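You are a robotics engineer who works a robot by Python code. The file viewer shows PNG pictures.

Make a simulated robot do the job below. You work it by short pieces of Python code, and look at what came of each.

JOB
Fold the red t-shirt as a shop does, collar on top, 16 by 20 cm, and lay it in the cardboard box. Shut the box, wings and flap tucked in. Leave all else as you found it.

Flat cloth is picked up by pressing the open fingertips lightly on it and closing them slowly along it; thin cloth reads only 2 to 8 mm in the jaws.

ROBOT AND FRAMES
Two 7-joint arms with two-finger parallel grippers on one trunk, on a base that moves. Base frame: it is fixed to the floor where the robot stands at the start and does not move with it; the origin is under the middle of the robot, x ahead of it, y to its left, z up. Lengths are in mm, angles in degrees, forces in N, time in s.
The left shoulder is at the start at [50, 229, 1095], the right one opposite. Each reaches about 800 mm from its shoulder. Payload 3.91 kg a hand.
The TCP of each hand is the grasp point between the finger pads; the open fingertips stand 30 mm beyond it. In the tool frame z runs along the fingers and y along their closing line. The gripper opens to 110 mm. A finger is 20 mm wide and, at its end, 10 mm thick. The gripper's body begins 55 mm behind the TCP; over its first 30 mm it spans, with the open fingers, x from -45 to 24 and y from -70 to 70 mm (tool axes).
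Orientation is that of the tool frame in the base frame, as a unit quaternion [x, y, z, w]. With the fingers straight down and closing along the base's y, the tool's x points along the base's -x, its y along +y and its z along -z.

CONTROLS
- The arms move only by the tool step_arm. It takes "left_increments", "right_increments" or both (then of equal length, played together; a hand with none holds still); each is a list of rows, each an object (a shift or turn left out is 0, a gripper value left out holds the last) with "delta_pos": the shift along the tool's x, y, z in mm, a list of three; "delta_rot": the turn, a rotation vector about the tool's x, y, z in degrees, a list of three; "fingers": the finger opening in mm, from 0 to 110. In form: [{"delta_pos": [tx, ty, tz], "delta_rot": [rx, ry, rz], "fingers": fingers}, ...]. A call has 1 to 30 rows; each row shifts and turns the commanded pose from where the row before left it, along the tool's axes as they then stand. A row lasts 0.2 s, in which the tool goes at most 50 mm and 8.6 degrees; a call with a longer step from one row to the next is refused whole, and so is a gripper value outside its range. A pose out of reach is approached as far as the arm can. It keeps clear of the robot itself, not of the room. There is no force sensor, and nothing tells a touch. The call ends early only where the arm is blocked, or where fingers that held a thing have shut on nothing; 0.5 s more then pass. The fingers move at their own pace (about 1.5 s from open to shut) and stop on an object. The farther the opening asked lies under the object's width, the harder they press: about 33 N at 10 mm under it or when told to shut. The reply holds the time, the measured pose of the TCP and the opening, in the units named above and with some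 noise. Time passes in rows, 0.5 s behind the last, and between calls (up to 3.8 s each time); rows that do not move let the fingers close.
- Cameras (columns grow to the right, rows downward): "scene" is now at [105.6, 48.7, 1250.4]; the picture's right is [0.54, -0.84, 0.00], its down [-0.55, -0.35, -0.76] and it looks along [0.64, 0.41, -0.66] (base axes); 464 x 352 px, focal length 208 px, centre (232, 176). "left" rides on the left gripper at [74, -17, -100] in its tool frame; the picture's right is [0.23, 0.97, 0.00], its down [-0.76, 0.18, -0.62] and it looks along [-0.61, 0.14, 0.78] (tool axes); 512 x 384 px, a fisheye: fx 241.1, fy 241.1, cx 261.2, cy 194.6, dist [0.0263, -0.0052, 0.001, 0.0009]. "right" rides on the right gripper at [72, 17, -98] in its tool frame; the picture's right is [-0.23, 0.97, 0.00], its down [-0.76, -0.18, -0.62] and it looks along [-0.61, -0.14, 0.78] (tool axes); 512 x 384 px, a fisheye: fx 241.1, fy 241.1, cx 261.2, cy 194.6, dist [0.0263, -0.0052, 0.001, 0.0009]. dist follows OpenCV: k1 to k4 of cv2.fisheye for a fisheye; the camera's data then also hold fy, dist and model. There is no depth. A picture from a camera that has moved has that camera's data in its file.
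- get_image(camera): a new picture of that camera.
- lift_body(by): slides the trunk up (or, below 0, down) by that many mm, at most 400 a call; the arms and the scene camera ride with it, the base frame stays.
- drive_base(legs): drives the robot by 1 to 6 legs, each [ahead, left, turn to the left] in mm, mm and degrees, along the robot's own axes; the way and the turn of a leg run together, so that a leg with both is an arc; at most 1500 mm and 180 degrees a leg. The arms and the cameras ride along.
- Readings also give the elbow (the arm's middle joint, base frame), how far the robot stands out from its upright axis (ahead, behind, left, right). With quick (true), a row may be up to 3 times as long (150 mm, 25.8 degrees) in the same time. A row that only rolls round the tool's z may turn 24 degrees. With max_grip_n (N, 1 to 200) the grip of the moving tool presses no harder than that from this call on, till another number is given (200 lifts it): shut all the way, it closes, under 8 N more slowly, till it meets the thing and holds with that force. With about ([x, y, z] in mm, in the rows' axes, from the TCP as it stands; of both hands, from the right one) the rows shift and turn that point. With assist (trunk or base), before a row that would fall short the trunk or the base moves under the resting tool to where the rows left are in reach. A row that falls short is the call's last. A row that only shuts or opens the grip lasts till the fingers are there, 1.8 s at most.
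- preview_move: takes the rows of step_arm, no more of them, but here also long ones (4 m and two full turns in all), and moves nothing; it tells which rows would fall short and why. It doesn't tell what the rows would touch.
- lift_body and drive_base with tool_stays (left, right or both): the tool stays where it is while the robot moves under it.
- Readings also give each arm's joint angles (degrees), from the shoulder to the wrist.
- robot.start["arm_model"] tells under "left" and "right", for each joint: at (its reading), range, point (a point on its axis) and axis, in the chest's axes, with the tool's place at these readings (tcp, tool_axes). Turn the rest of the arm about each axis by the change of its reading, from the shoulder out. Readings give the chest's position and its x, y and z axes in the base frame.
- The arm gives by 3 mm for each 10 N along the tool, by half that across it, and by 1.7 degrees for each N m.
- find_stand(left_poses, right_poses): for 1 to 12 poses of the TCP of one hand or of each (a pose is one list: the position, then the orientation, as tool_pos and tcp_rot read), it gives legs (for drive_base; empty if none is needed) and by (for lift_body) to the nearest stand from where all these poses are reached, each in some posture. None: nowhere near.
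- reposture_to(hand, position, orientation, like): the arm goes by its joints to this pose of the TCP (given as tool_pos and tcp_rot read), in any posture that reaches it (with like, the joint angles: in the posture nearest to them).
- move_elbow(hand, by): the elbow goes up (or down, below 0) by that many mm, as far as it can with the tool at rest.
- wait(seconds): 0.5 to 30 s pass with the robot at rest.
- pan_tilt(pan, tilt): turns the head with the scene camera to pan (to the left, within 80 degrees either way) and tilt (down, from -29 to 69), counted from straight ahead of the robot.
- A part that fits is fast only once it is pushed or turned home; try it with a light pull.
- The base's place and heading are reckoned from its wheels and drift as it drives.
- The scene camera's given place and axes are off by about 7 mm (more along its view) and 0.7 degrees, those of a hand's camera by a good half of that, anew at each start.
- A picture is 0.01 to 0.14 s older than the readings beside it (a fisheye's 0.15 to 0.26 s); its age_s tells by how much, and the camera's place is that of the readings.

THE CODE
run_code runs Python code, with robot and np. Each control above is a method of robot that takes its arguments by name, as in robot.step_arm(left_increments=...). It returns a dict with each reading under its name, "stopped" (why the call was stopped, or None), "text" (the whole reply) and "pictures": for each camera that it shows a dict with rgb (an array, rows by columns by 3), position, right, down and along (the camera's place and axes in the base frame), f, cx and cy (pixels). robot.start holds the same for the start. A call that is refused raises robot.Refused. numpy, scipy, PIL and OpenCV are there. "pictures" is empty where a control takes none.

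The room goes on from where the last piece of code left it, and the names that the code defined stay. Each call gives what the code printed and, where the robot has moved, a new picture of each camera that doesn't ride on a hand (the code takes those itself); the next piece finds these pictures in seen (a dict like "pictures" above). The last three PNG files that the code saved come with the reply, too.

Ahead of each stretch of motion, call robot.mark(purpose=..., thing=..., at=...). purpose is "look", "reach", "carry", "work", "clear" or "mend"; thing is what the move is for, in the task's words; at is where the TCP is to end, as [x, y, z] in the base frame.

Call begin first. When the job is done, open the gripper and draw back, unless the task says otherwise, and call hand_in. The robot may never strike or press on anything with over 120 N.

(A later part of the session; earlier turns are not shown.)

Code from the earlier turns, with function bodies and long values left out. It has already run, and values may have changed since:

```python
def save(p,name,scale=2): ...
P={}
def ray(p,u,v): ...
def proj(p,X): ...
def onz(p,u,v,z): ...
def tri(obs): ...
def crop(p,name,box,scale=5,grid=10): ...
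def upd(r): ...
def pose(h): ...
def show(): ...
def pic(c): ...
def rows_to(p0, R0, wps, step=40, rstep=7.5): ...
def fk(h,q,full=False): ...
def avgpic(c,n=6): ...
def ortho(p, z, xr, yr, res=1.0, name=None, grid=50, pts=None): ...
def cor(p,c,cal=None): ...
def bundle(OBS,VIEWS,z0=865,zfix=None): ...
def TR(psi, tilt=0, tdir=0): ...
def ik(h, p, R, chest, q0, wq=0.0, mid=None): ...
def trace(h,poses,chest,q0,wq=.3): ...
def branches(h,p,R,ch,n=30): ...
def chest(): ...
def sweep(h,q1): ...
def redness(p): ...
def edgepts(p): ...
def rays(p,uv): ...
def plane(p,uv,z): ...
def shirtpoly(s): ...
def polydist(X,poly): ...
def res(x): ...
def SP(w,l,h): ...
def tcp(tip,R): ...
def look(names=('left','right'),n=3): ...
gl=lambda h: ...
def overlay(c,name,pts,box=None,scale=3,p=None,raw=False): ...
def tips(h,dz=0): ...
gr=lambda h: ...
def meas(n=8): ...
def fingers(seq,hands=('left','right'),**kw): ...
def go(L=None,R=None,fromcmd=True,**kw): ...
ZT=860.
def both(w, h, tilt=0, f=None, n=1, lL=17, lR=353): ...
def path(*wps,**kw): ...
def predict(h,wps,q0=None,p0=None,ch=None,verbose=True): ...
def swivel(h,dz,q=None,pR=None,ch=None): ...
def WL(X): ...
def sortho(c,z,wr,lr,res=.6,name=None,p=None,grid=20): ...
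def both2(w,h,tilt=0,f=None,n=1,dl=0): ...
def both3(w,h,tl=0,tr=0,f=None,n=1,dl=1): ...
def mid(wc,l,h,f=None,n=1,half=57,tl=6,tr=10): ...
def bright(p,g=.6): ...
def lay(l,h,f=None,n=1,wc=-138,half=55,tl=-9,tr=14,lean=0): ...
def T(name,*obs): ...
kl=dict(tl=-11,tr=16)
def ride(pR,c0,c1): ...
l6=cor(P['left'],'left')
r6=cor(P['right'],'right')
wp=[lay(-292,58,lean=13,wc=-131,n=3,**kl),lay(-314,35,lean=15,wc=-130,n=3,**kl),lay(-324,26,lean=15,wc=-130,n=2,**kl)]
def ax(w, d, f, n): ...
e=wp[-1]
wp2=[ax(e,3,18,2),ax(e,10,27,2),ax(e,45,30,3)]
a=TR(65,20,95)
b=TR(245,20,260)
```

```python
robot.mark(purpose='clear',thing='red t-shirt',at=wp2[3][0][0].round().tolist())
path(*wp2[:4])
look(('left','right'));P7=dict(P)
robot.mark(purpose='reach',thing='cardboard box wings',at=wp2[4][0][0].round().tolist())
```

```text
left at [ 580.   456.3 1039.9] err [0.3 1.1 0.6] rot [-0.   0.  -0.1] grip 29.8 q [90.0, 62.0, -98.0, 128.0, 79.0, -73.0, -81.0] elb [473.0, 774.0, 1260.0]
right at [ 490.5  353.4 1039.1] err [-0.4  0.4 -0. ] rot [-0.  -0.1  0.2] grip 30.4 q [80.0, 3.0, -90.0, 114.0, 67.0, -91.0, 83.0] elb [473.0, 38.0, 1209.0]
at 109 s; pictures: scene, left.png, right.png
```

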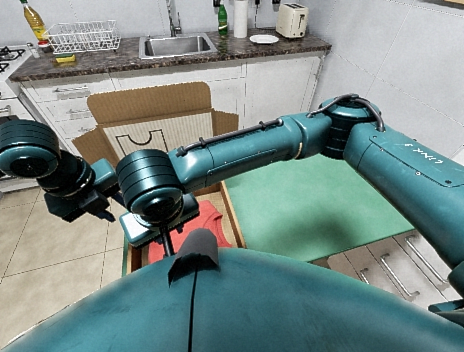

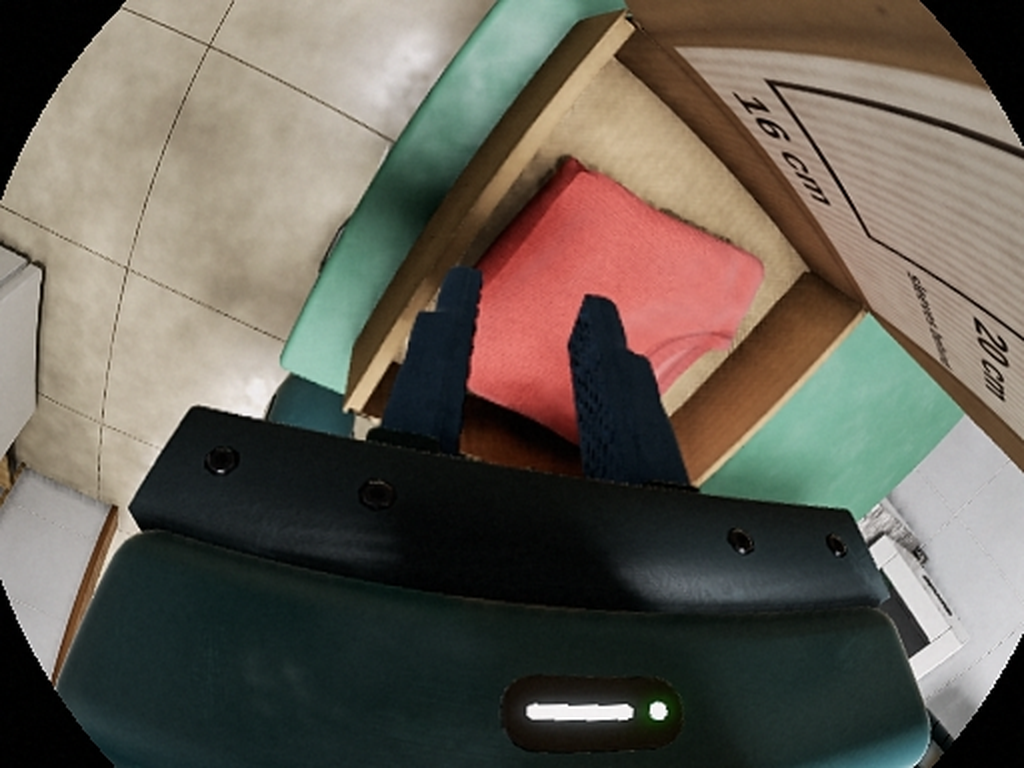

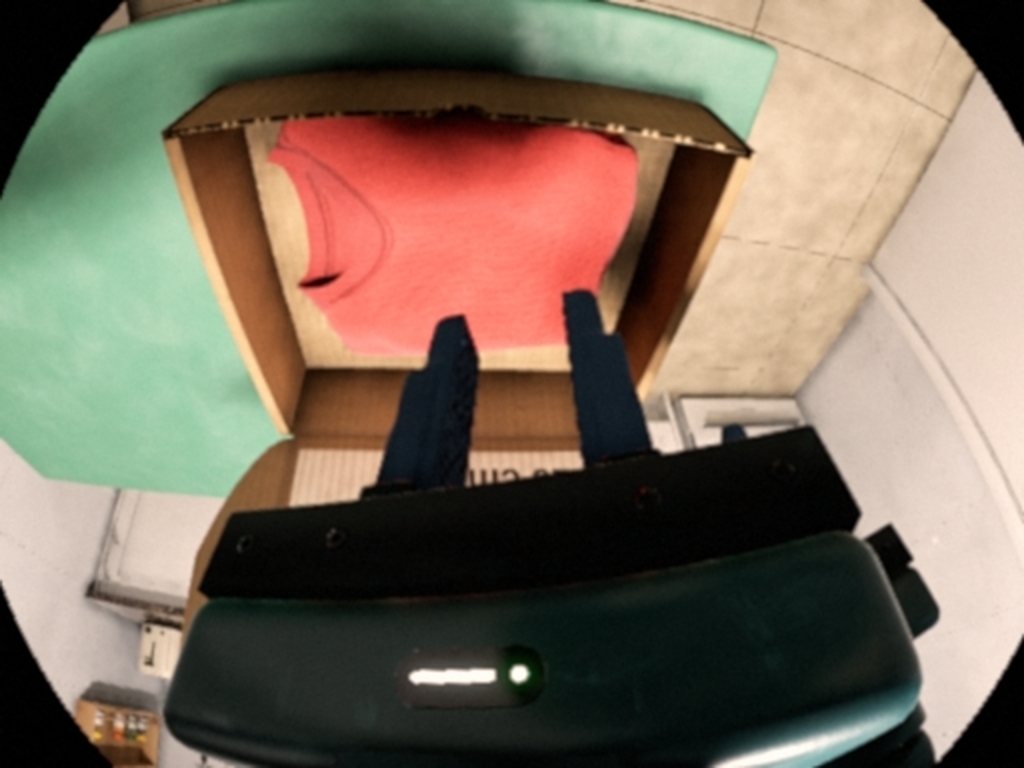

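```python
l7=cor(P7['left'],'left');r7=cor(P7['right'],'right')
T('collar tip far',(l7,365,173.5),(r7,150,143))
T('shoulder far',(l7,381,133),(r7,173,174))
T('FL top',(l7,172,205),(r7,375,77))
T('BR top',(l7,433,155.5),(r7,143,218))
T('BR floor',(l7,404,135.5),(r7,153.5,184))
sortho('left',ZT+18,(-250,30),(-400,-90),.35,'a.png');sortho('right',ZT+18,(-250,30),(-400,-90),.35,'b.png')
```

```text
collar tip far w -88 l -141 h 13 [1.0, 1.0]
shoulder far w -23 l -164 h 7 [1.8, 1.8]
FL top w -227 l -379 h 71 [2.8, 2.8]
BR top w 4 l -121 h 72 [0.3, 0.3]
BR floor w 2 l -125 h 8 [0.7, 0.7]
at 109 s; pictures: a.png, b.png
```

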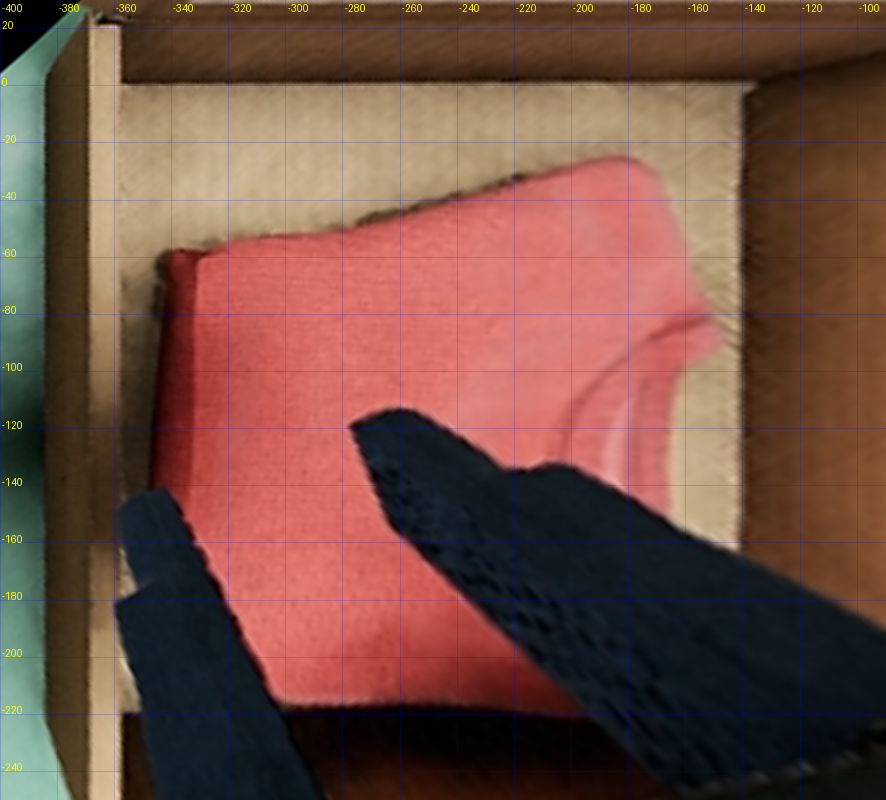

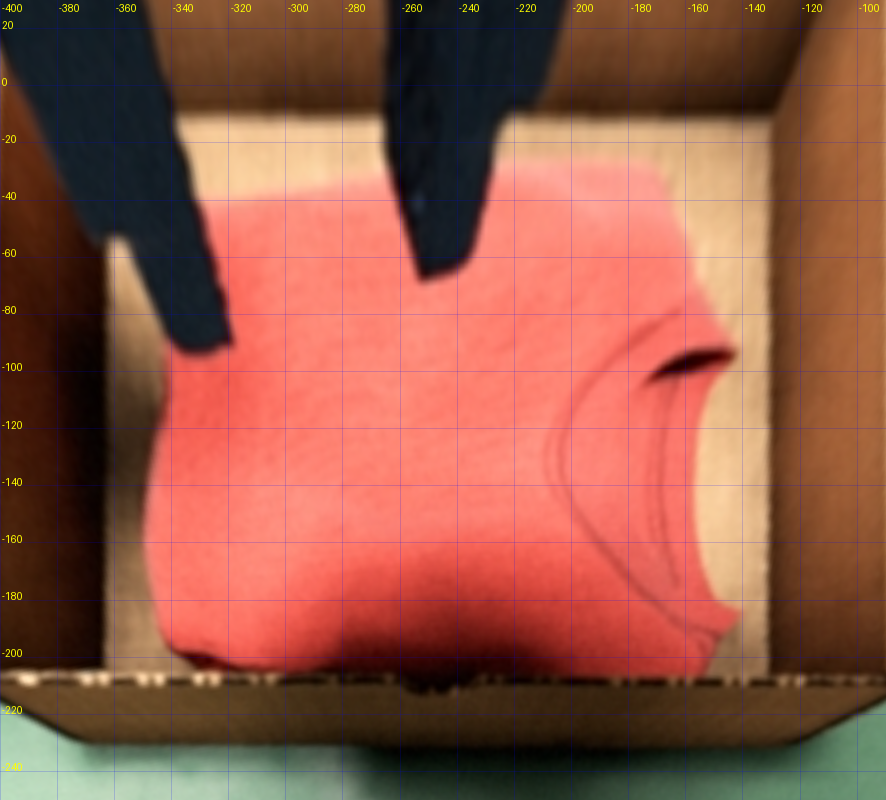

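```python
def RP(w,l,h,lean=20,f=None,n=1,psi=176.5):
    R=TR(psi,lean,176.5);return (tcp(SP(w,l,h),R),R,f,n)
a=TR(60,14,95)
Lw=[(tcp(SP(-100,-395,185),a),a,30,4)]*1
Rw=[RP(-60,-212,85,18,36,5),RP(-20,-207,35,22,36,3)]
Lw=[(tcp(SP(-100,-400,190),a),a,30,5),(tcp(SP(-100,-400,190),a),a,30,3)]
predict('right',Rw+[RP(-9,-205,7,22),RP(-75,-205,15,22)]);go(Lw,Rw,preview=True)
robot.mark(purpose='mend',thing='red t-shirt',at=RP(-9,-205,7,22)[0].round().tolist())
go(Lw,Rw)
look(('left','right'))
```

```text
r [610. 291. 974.] [ 76.   9. -94.  95.  58. -82.  82.] err 0.0 marg 32 elb [ 460.    9. 1185.]
r [647. 283. 923.] [ 72.   7. -98.  85.  51. -73.  79.] err 0.0 marg 30 elb [ 457.   19. 1163.]
r [658. 281. 895.] [ 69.   6. -99.  80.  49. -69.  77.] err 0.0 marg 29 elb [ 454.   27. 1151.]
r [592. 285. 903.] [  69.   10. -101.   96.   45.  -76.   87.] err 0.0 marg 33 elb [ 447.    6. 1148.]
9 rows: every row is in reach
left at [ 590.7  487.6 1079.5] err [0.8 0.3 0.4] rot [ 0.2  0.2 -0.1] grip 29.8 q [94.0, 69.0, -94.0, 123.0, 96.0, -76.0, -55.0] elb [444.0, 797.0, 1270.0]
right at [647.5 282.8 923.1] err [ 0.1 -0.4  0.3] rot [-0. -0. -0.] grip 36.4 q [72.0, 8.0, -98.0, 86.0, 50.0, -74.0, 78.0] elb [456.0, 19.0, 1162.0]
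at 111 s; pictures: scene, left.png, right.png
```

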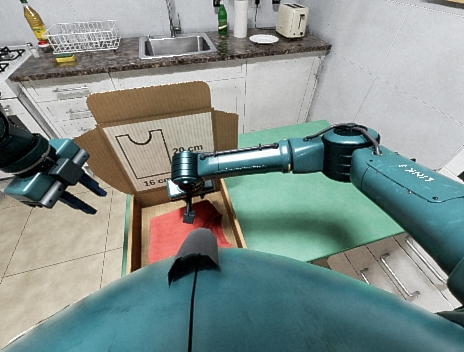

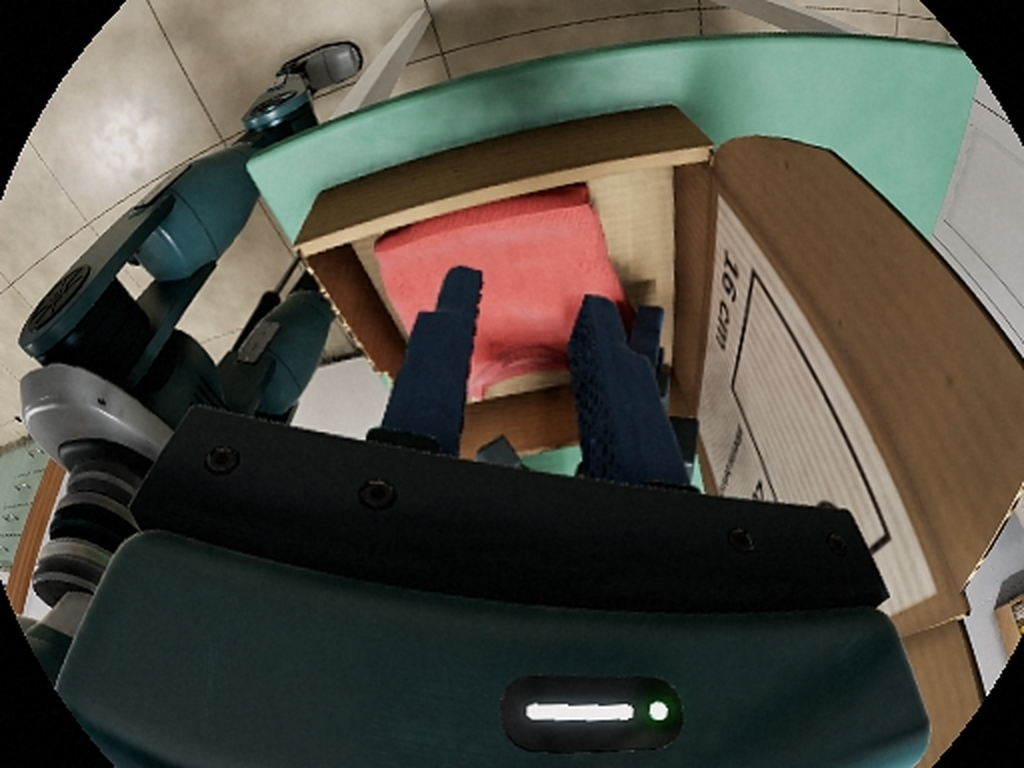

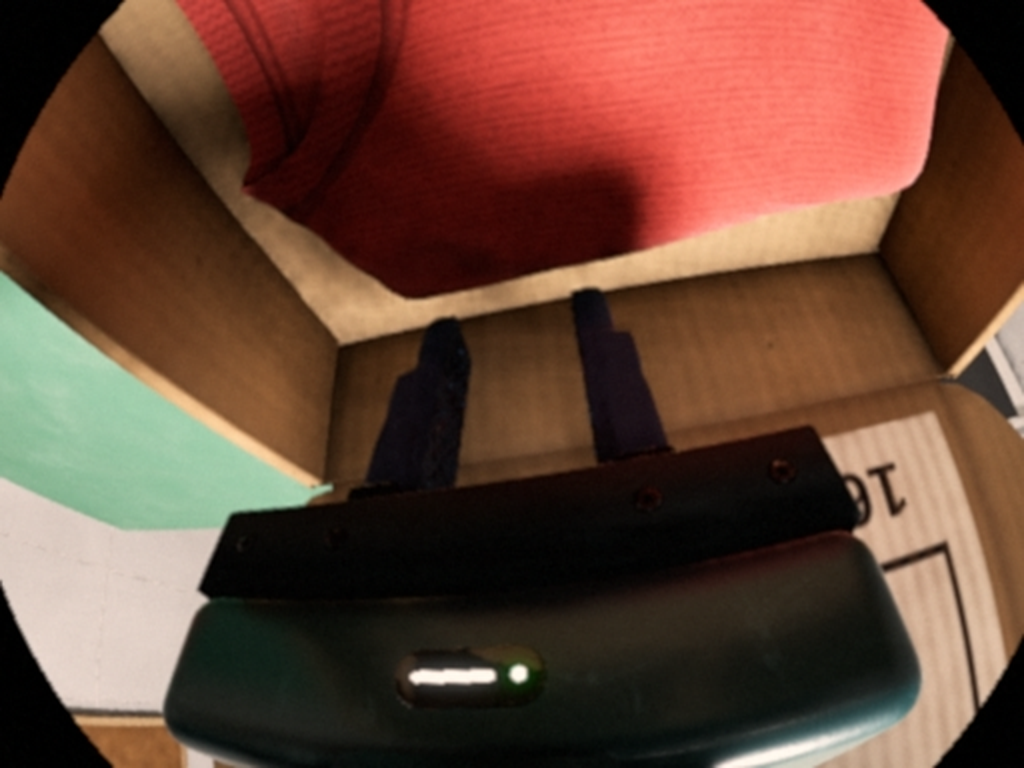

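```python
r8=cor(P['right'],'right');l8=cor(P['left'],'left');P8=dict(P)
for uv,h in[((170,172),3),((439,126),3),((207,148),10),((300,129),12),((380,107),15),((455,93),28),((121,94),14)]: print(uv,WL(onz(r8,*uv,ZT+h)).round())
T('BL floor',(r8,439,126),(cor(P7['left'],'left'),307,29))
T('BL top',(r8,474,189),(l8,357,76))
T('M top',(r8,455,93),(l8,294,101))
T('Nm top',(l8,188,127),(r7,316,72))
crop(P['left'],'a.png',(140,60,380,240),5)
```

```text
(170, 172) [   8. -120.]
(439, 126) [  11. -369.]
(207, 148) [ -18. -168.]
(300, 129) [ -19. -237.]
(380, 107) [ -32. -294.]
(455, 93) [ -51. -342.]
(121, 94) [ -86. -139.]
BL floor w -0 l -356 h 14 [1.8, 1.8]
BL top w 12 l -373 h 68 [2.4, 2.4]
M top w -58 l -335 h 34 [1.5, 1.5]
Nm top w -203 l -334 h 30 [1.2, 1.2]
at 111 s; pictures: a.png
```

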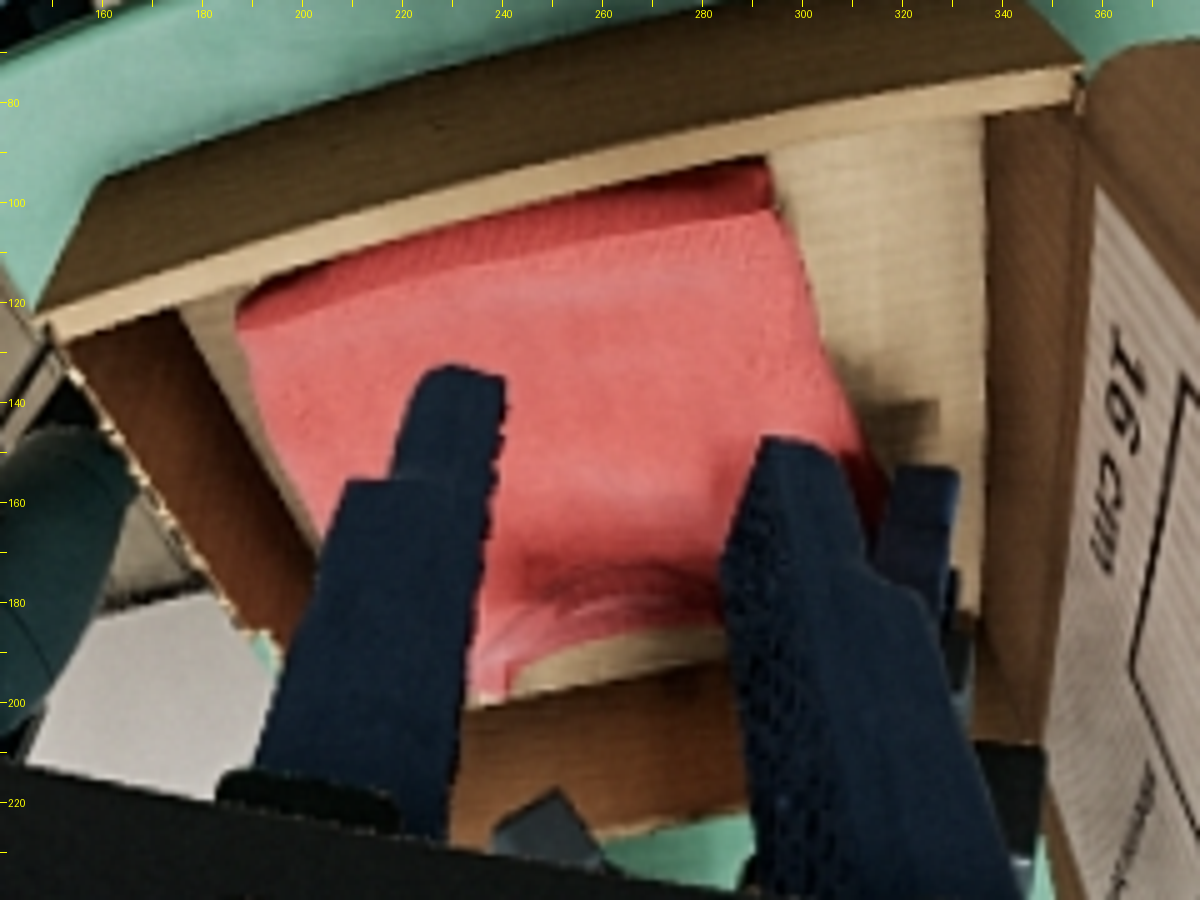

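```python
Rw=[RP(-7,-206,22,26,n=2),RP(-6,-205,9.5,26,n=2),RP(-44,-206,9.5,20,n=8)]
robot.mark(purpose='mend',thing='red t-shirt',at=Rw[-1][0].round().tolist())
go(None,Rw)
look(('right',));crop(avgpic('left',3),'a.png',(140,60,380,240),5)
```

```text
right at [623.6 283.1 898.3] err [-0.7 -0.5  0.6] rot [ 0.1 -0.1 -0.1] grip 36.4 q [69.0, 8.0, -100.0, 88.0, 49.0, -73.0, 81.0] elb [451.0, 16.0, 1149.0]
at 115 s; pictures: scene, right.png, a.png
```

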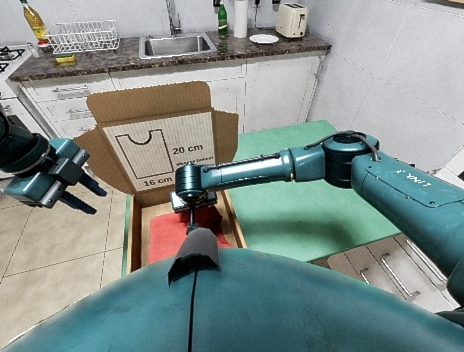

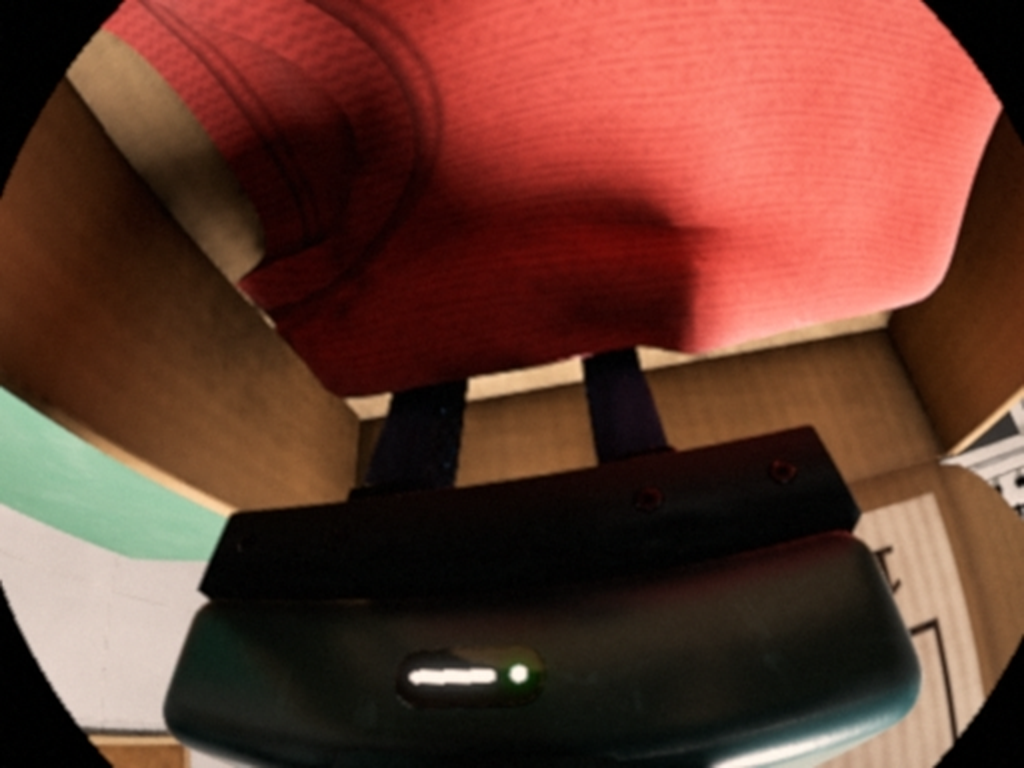

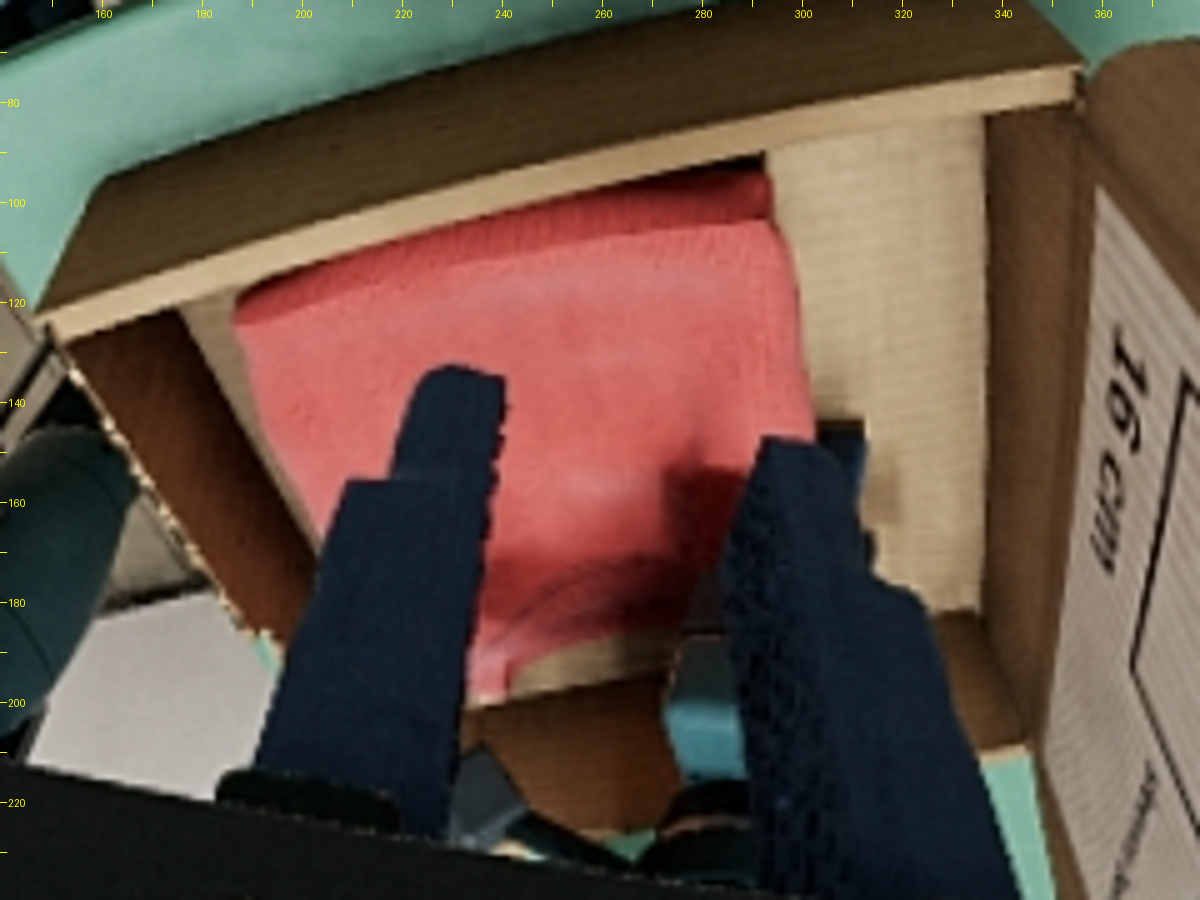

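```python
Rw=[RP(-68,-206,12,12,n=5)]
robot.mark(purpose='mend',thing='red t-shirt',at=Rw[-1][0].round().tolist())
go(None,Rw)
look(('right',));crop(avgpic('left',3),'a.png',(140,60,380,240),5);crop(avgpic('scene',4),'b.png',(120,170,260,270),7)
```

```text
right at [603.9 284.  902.5] err [-0.5 -0.8  1.2] rot [ 0.  -0.1  0. ] grip 36.4 q [69.0, 8.0, -97.0, 88.0, 58.0, -77.0, 77.0] elb [450.0, 15.0, 1149.0]
at 117 s; pictures: scene, right.png, a.png, b.png
```

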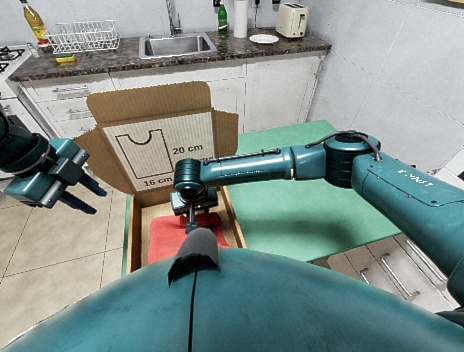

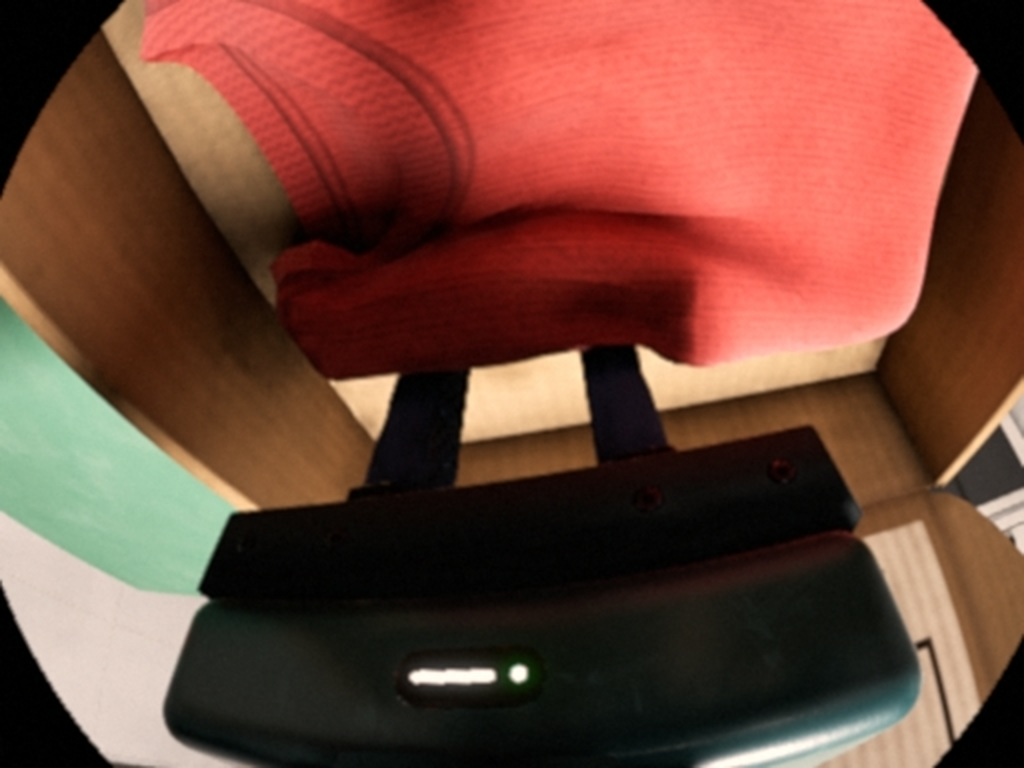

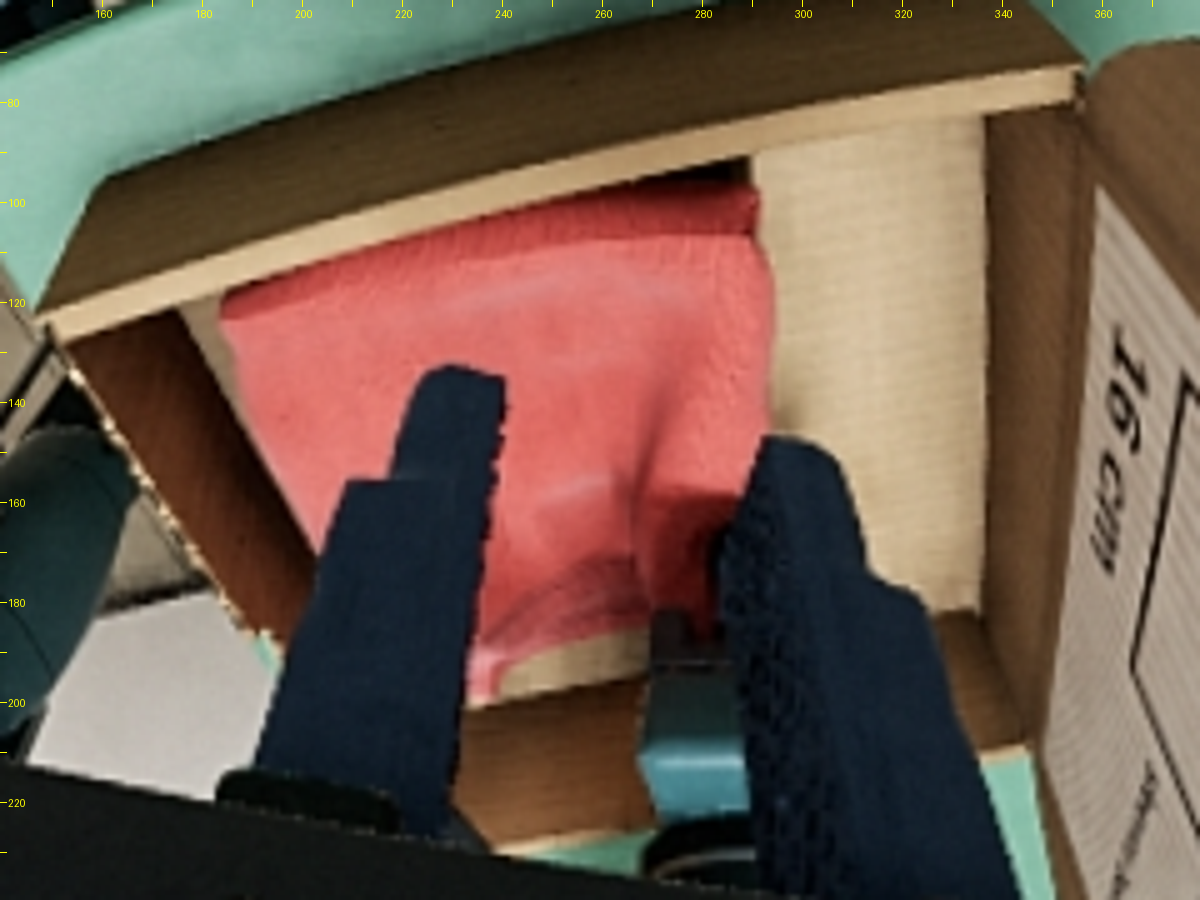

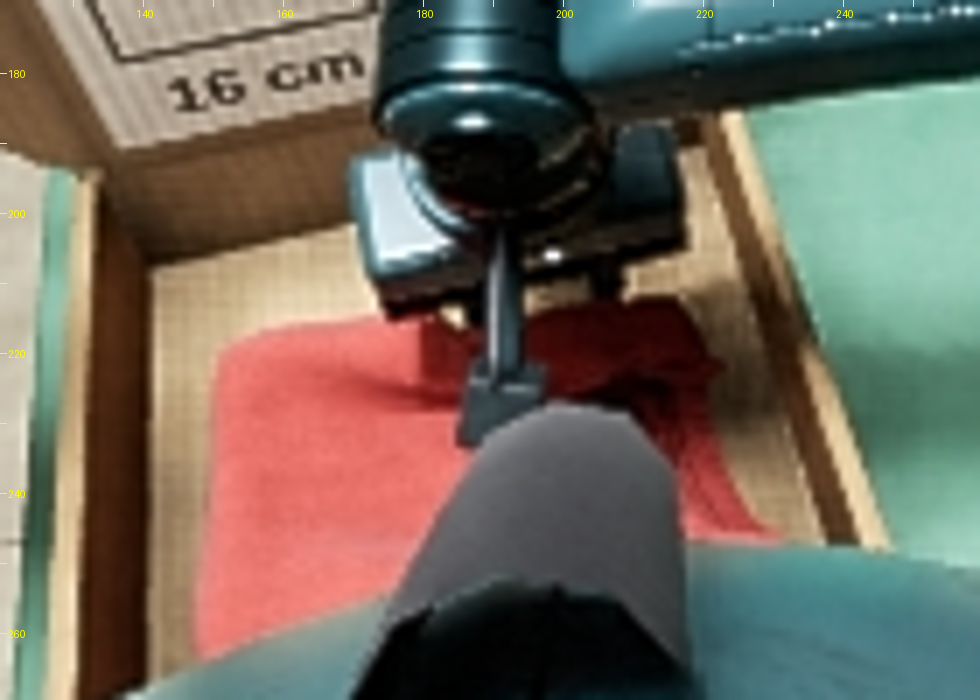

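```python
Rw=[RP(-45,-206,12,13,n=4),RP(-22,-206,14,18,n=4)]
go(None,Rw)
look(('right',));crop(avgpic('left',3),'a.png',(140,60,380,240),5);crop(avgpic('scene',4),'b.png',(120,170,260,270),7)
```

```text
right at [647.2 281.5 903.3] err [-0.1 -0.7  0.8] rot [ 0.1 -0.1 -0.2] grip 36.4 q [70.0, 6.0, -98.0, 81.0, 54.0, -72.0, 75.0] elb [455.0, 25.0, 1154.0]
at 123 s; pictures: scene, right.png, a.png, b.png
```

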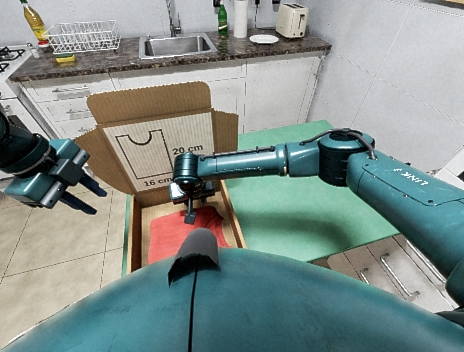

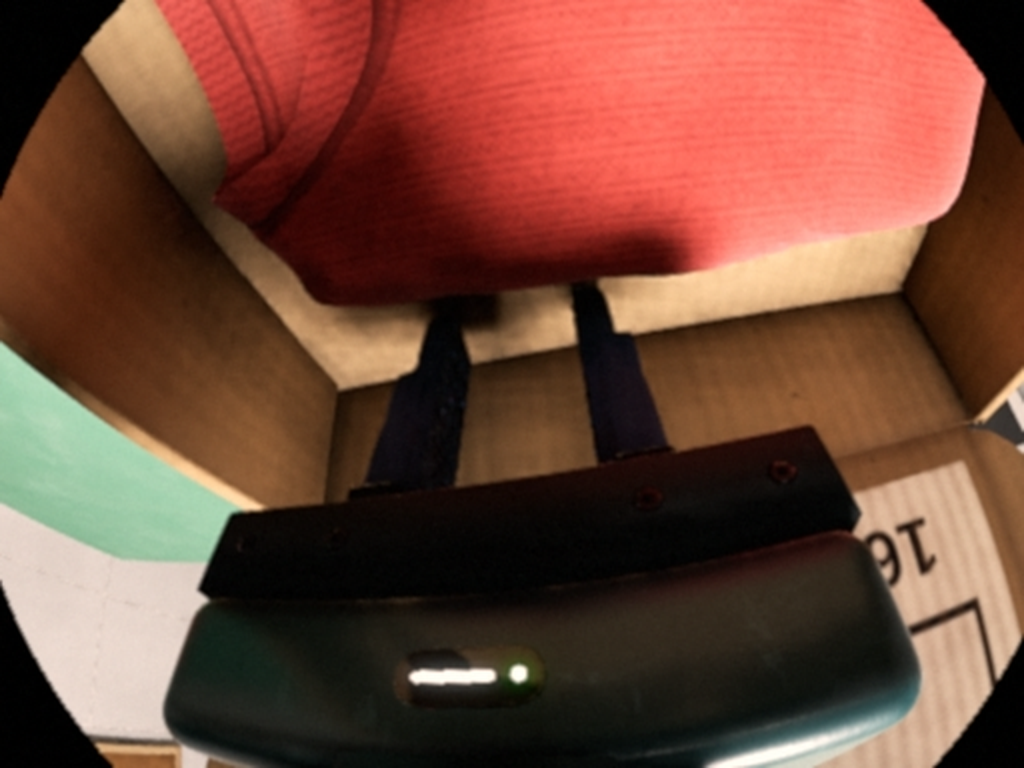

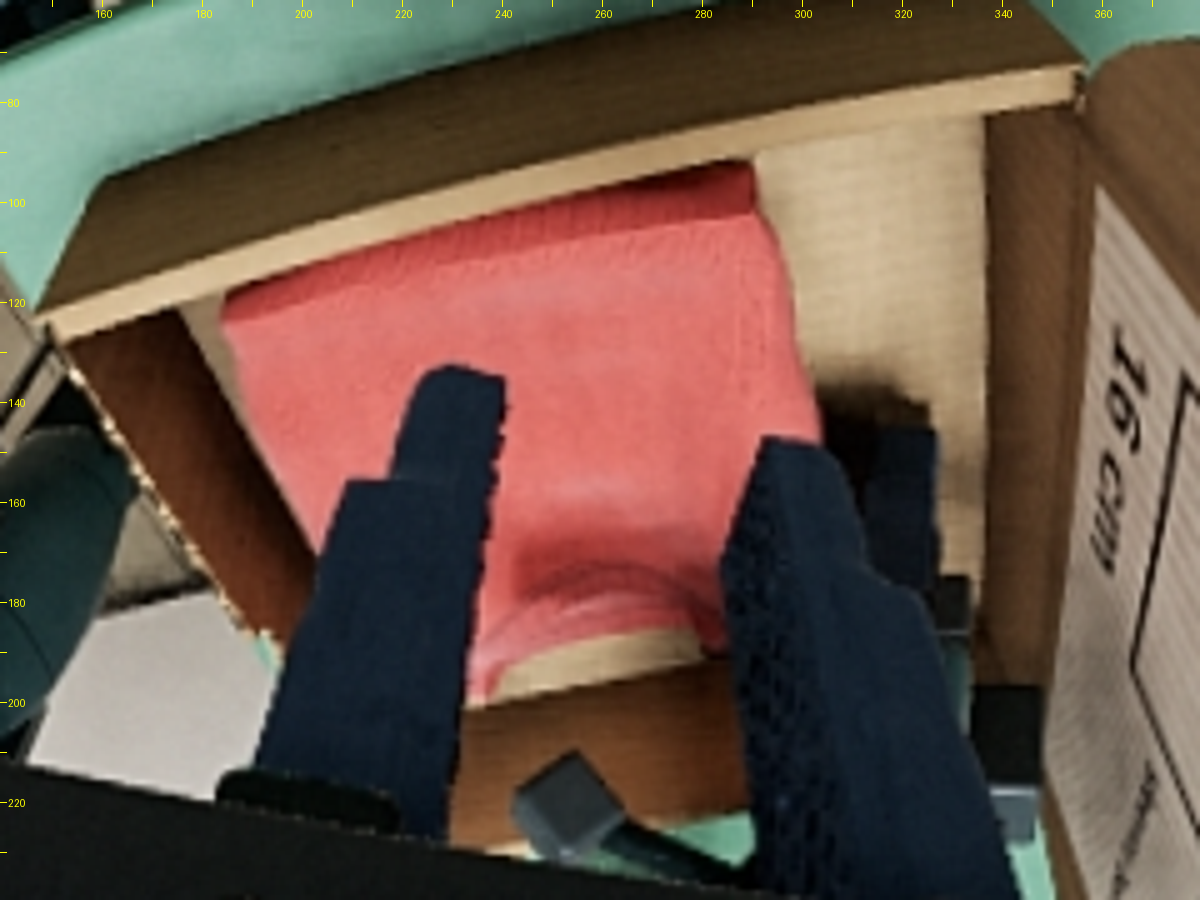

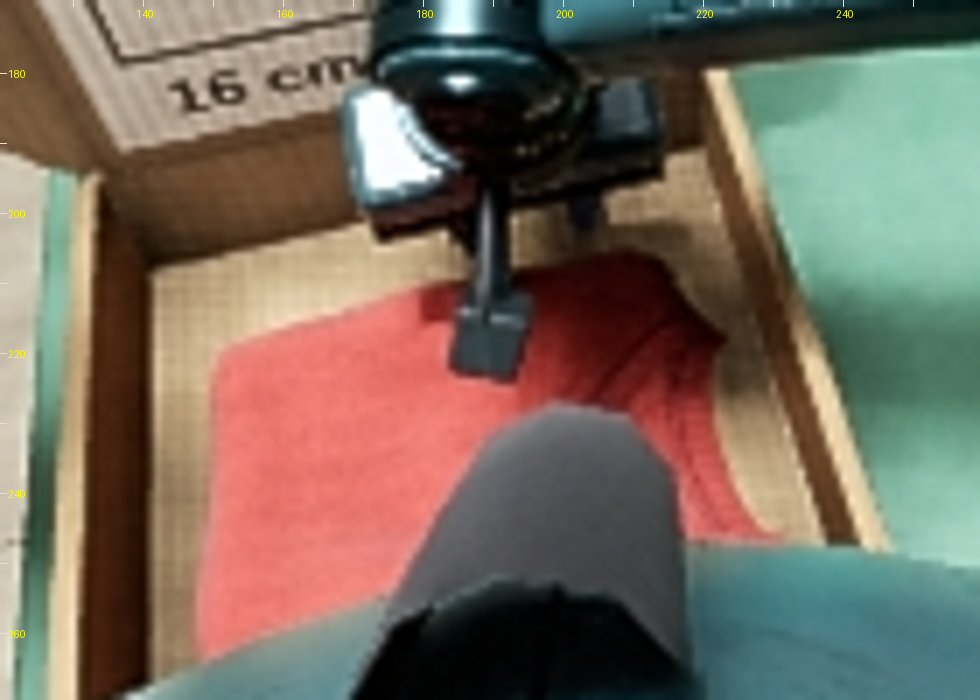

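```python
r9=cor(P['right'],'right');l9=cor(P['left'],'left');s9=cor(P['scene'],'scene');P9=dict(P)
T('far tip',(r9,107,100),(s9,223,218.5),(l9,279.5,190))
T('far shoulder',(r9,162,152),(s9,213,206.5))
T('near tip',(s9,231.5,245.5),(l9,237,200))
for h in(15,22,28):
    print(h,'left',WL(onz(l9,303,143,ZT+h)).round(),WL(onz(l9,297,113,ZT+h)).round(),'right',WL(onz(r9,330,137,ZT+h)).round(),WL(onz(r9,210,151,ZT+h)).round(),'near',WL(onz(l9,200,164,ZT+h)).round(),WL(onz(l9,184,124,ZT+h)).round())
sortho('scene',ZT+20,(-250,30),(-400,-90),.35,'a.png');sortho('left',ZT+20,(-250,30),(-400,-90),.35,'b.png');sortho('right',ZT+20,(-250,30),(-400,-90),.35,'c.png')
```

```text
far tip w -102 l -141 h 16 [5.2, 2.1, 3.9]
far shoulder w -63 l -159 h 28 [0.9, 0.9]
near tip w -189 l -139 h 16 [0.9, 0.9]
15 left [ -52. -246.] [ -55. -303.] right [ -34. -251.] [ -42. -179.] near [-220. -250.] [-212. -331.]
22 left [ -53. -252.] [ -56. -308.] right [ -41. -249.] [ -48. -182.] near [-217. -256.] [-209. -335.]
28 left [ -54. -257.] [ -57. -312.] right [ -47. -248.] [ -54. -185.] near [-214. -261.] [-206. -338.]
at 123 s; pictures: a.png, b.png, c.png
```

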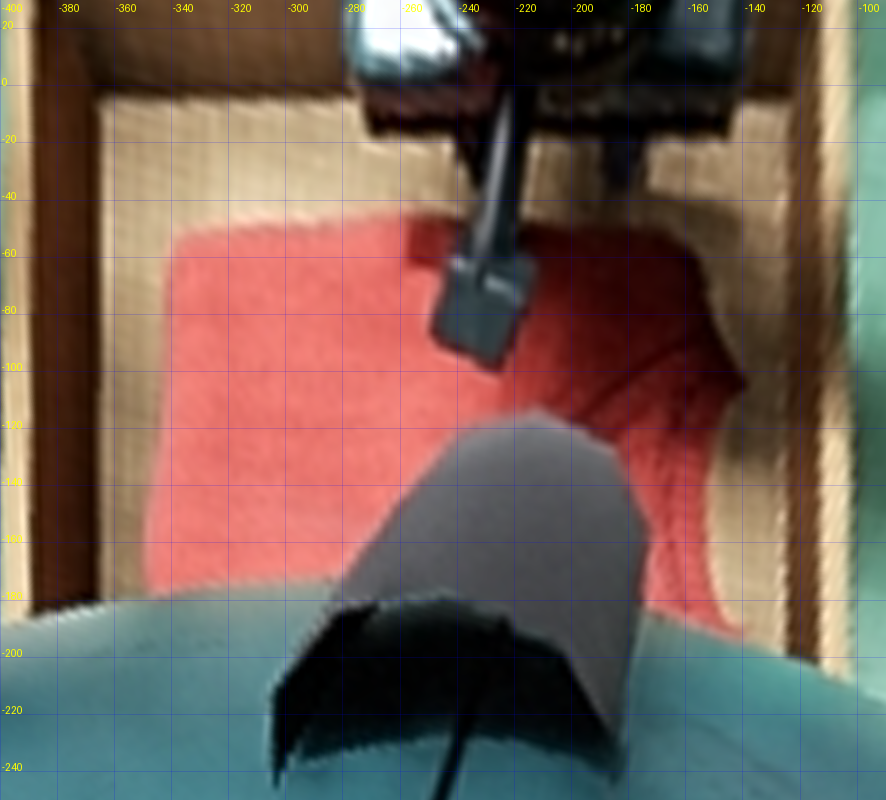

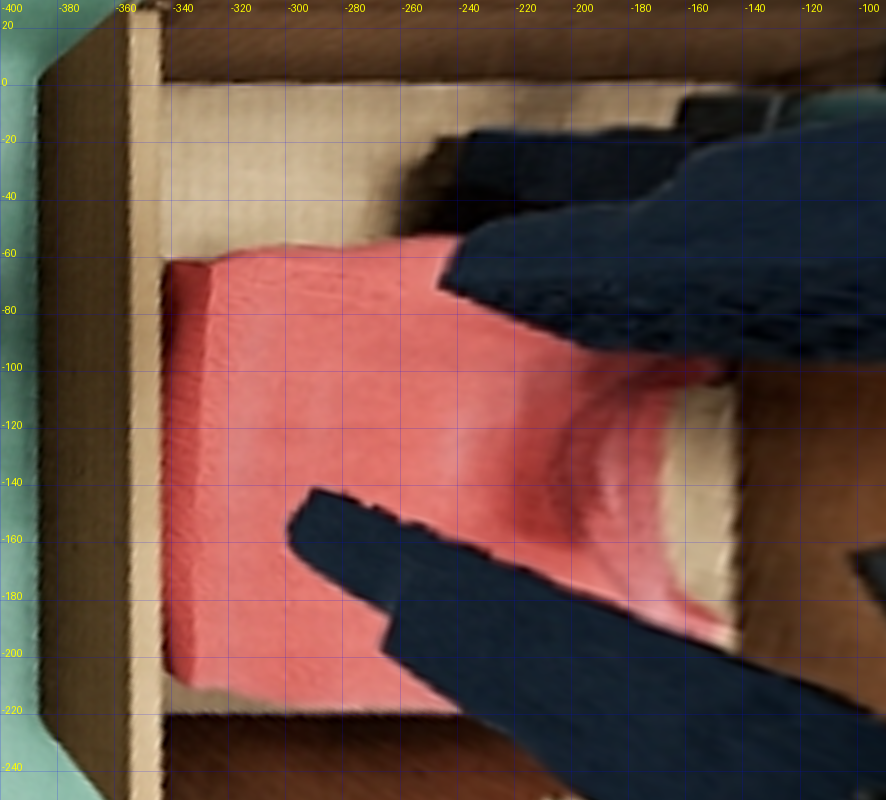

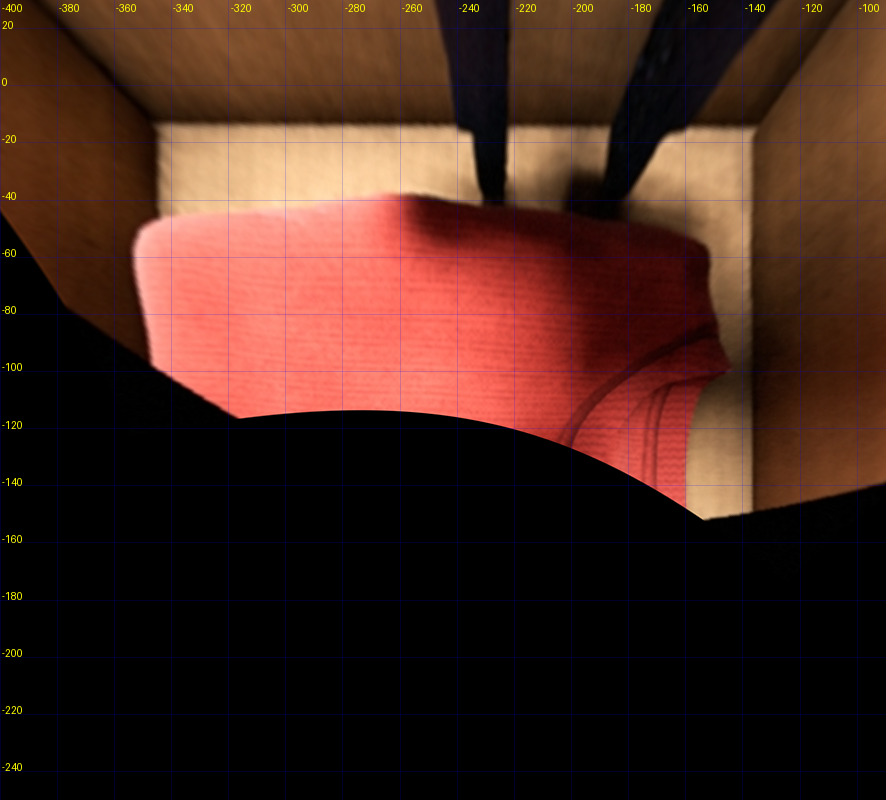

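```python
crop(P9['scene'],'a.png',(60,70,260,210),6);crop(bright(P9['left'],.8),'b.png',(340,50,512,330),4)
T('wingL mid',(l9,414,74),(r6,474,200))
T('wingL top',(s9,72.5,138),(r6,500,262))
T('creaseL top',(s9,97,125),(r6,478,288),(l9,483,296))
T('wingR top',(s9,238,114),(l6,466,28))
T('cardBL',(l9,359.5,97),(r6,421,165),(s9,137,191),(r9,482,230.5))
T('cardTL',(l9,468,298),(r6,471,284),(s9,103.5,127.5))
```

```text
wingL mid w 9 l -426 h 169 [0.8, 0.8]
wingL top w 9 l -419 h 279 [1.5, 1.5]
creaseL top w 11 l -364 h 299 [1.1, 1.6, 1.3]
wingR top w 6 l -66 h 275 [1.8, 1.8]
cardBL w 8 l -356 h 82 [1.4, 1.9, 0.9, 2.3]
cardTL w 8 l -353 h 294 [1.5, 1.9, 0.5]
at 123 s; pictures: a.png, b.png
```

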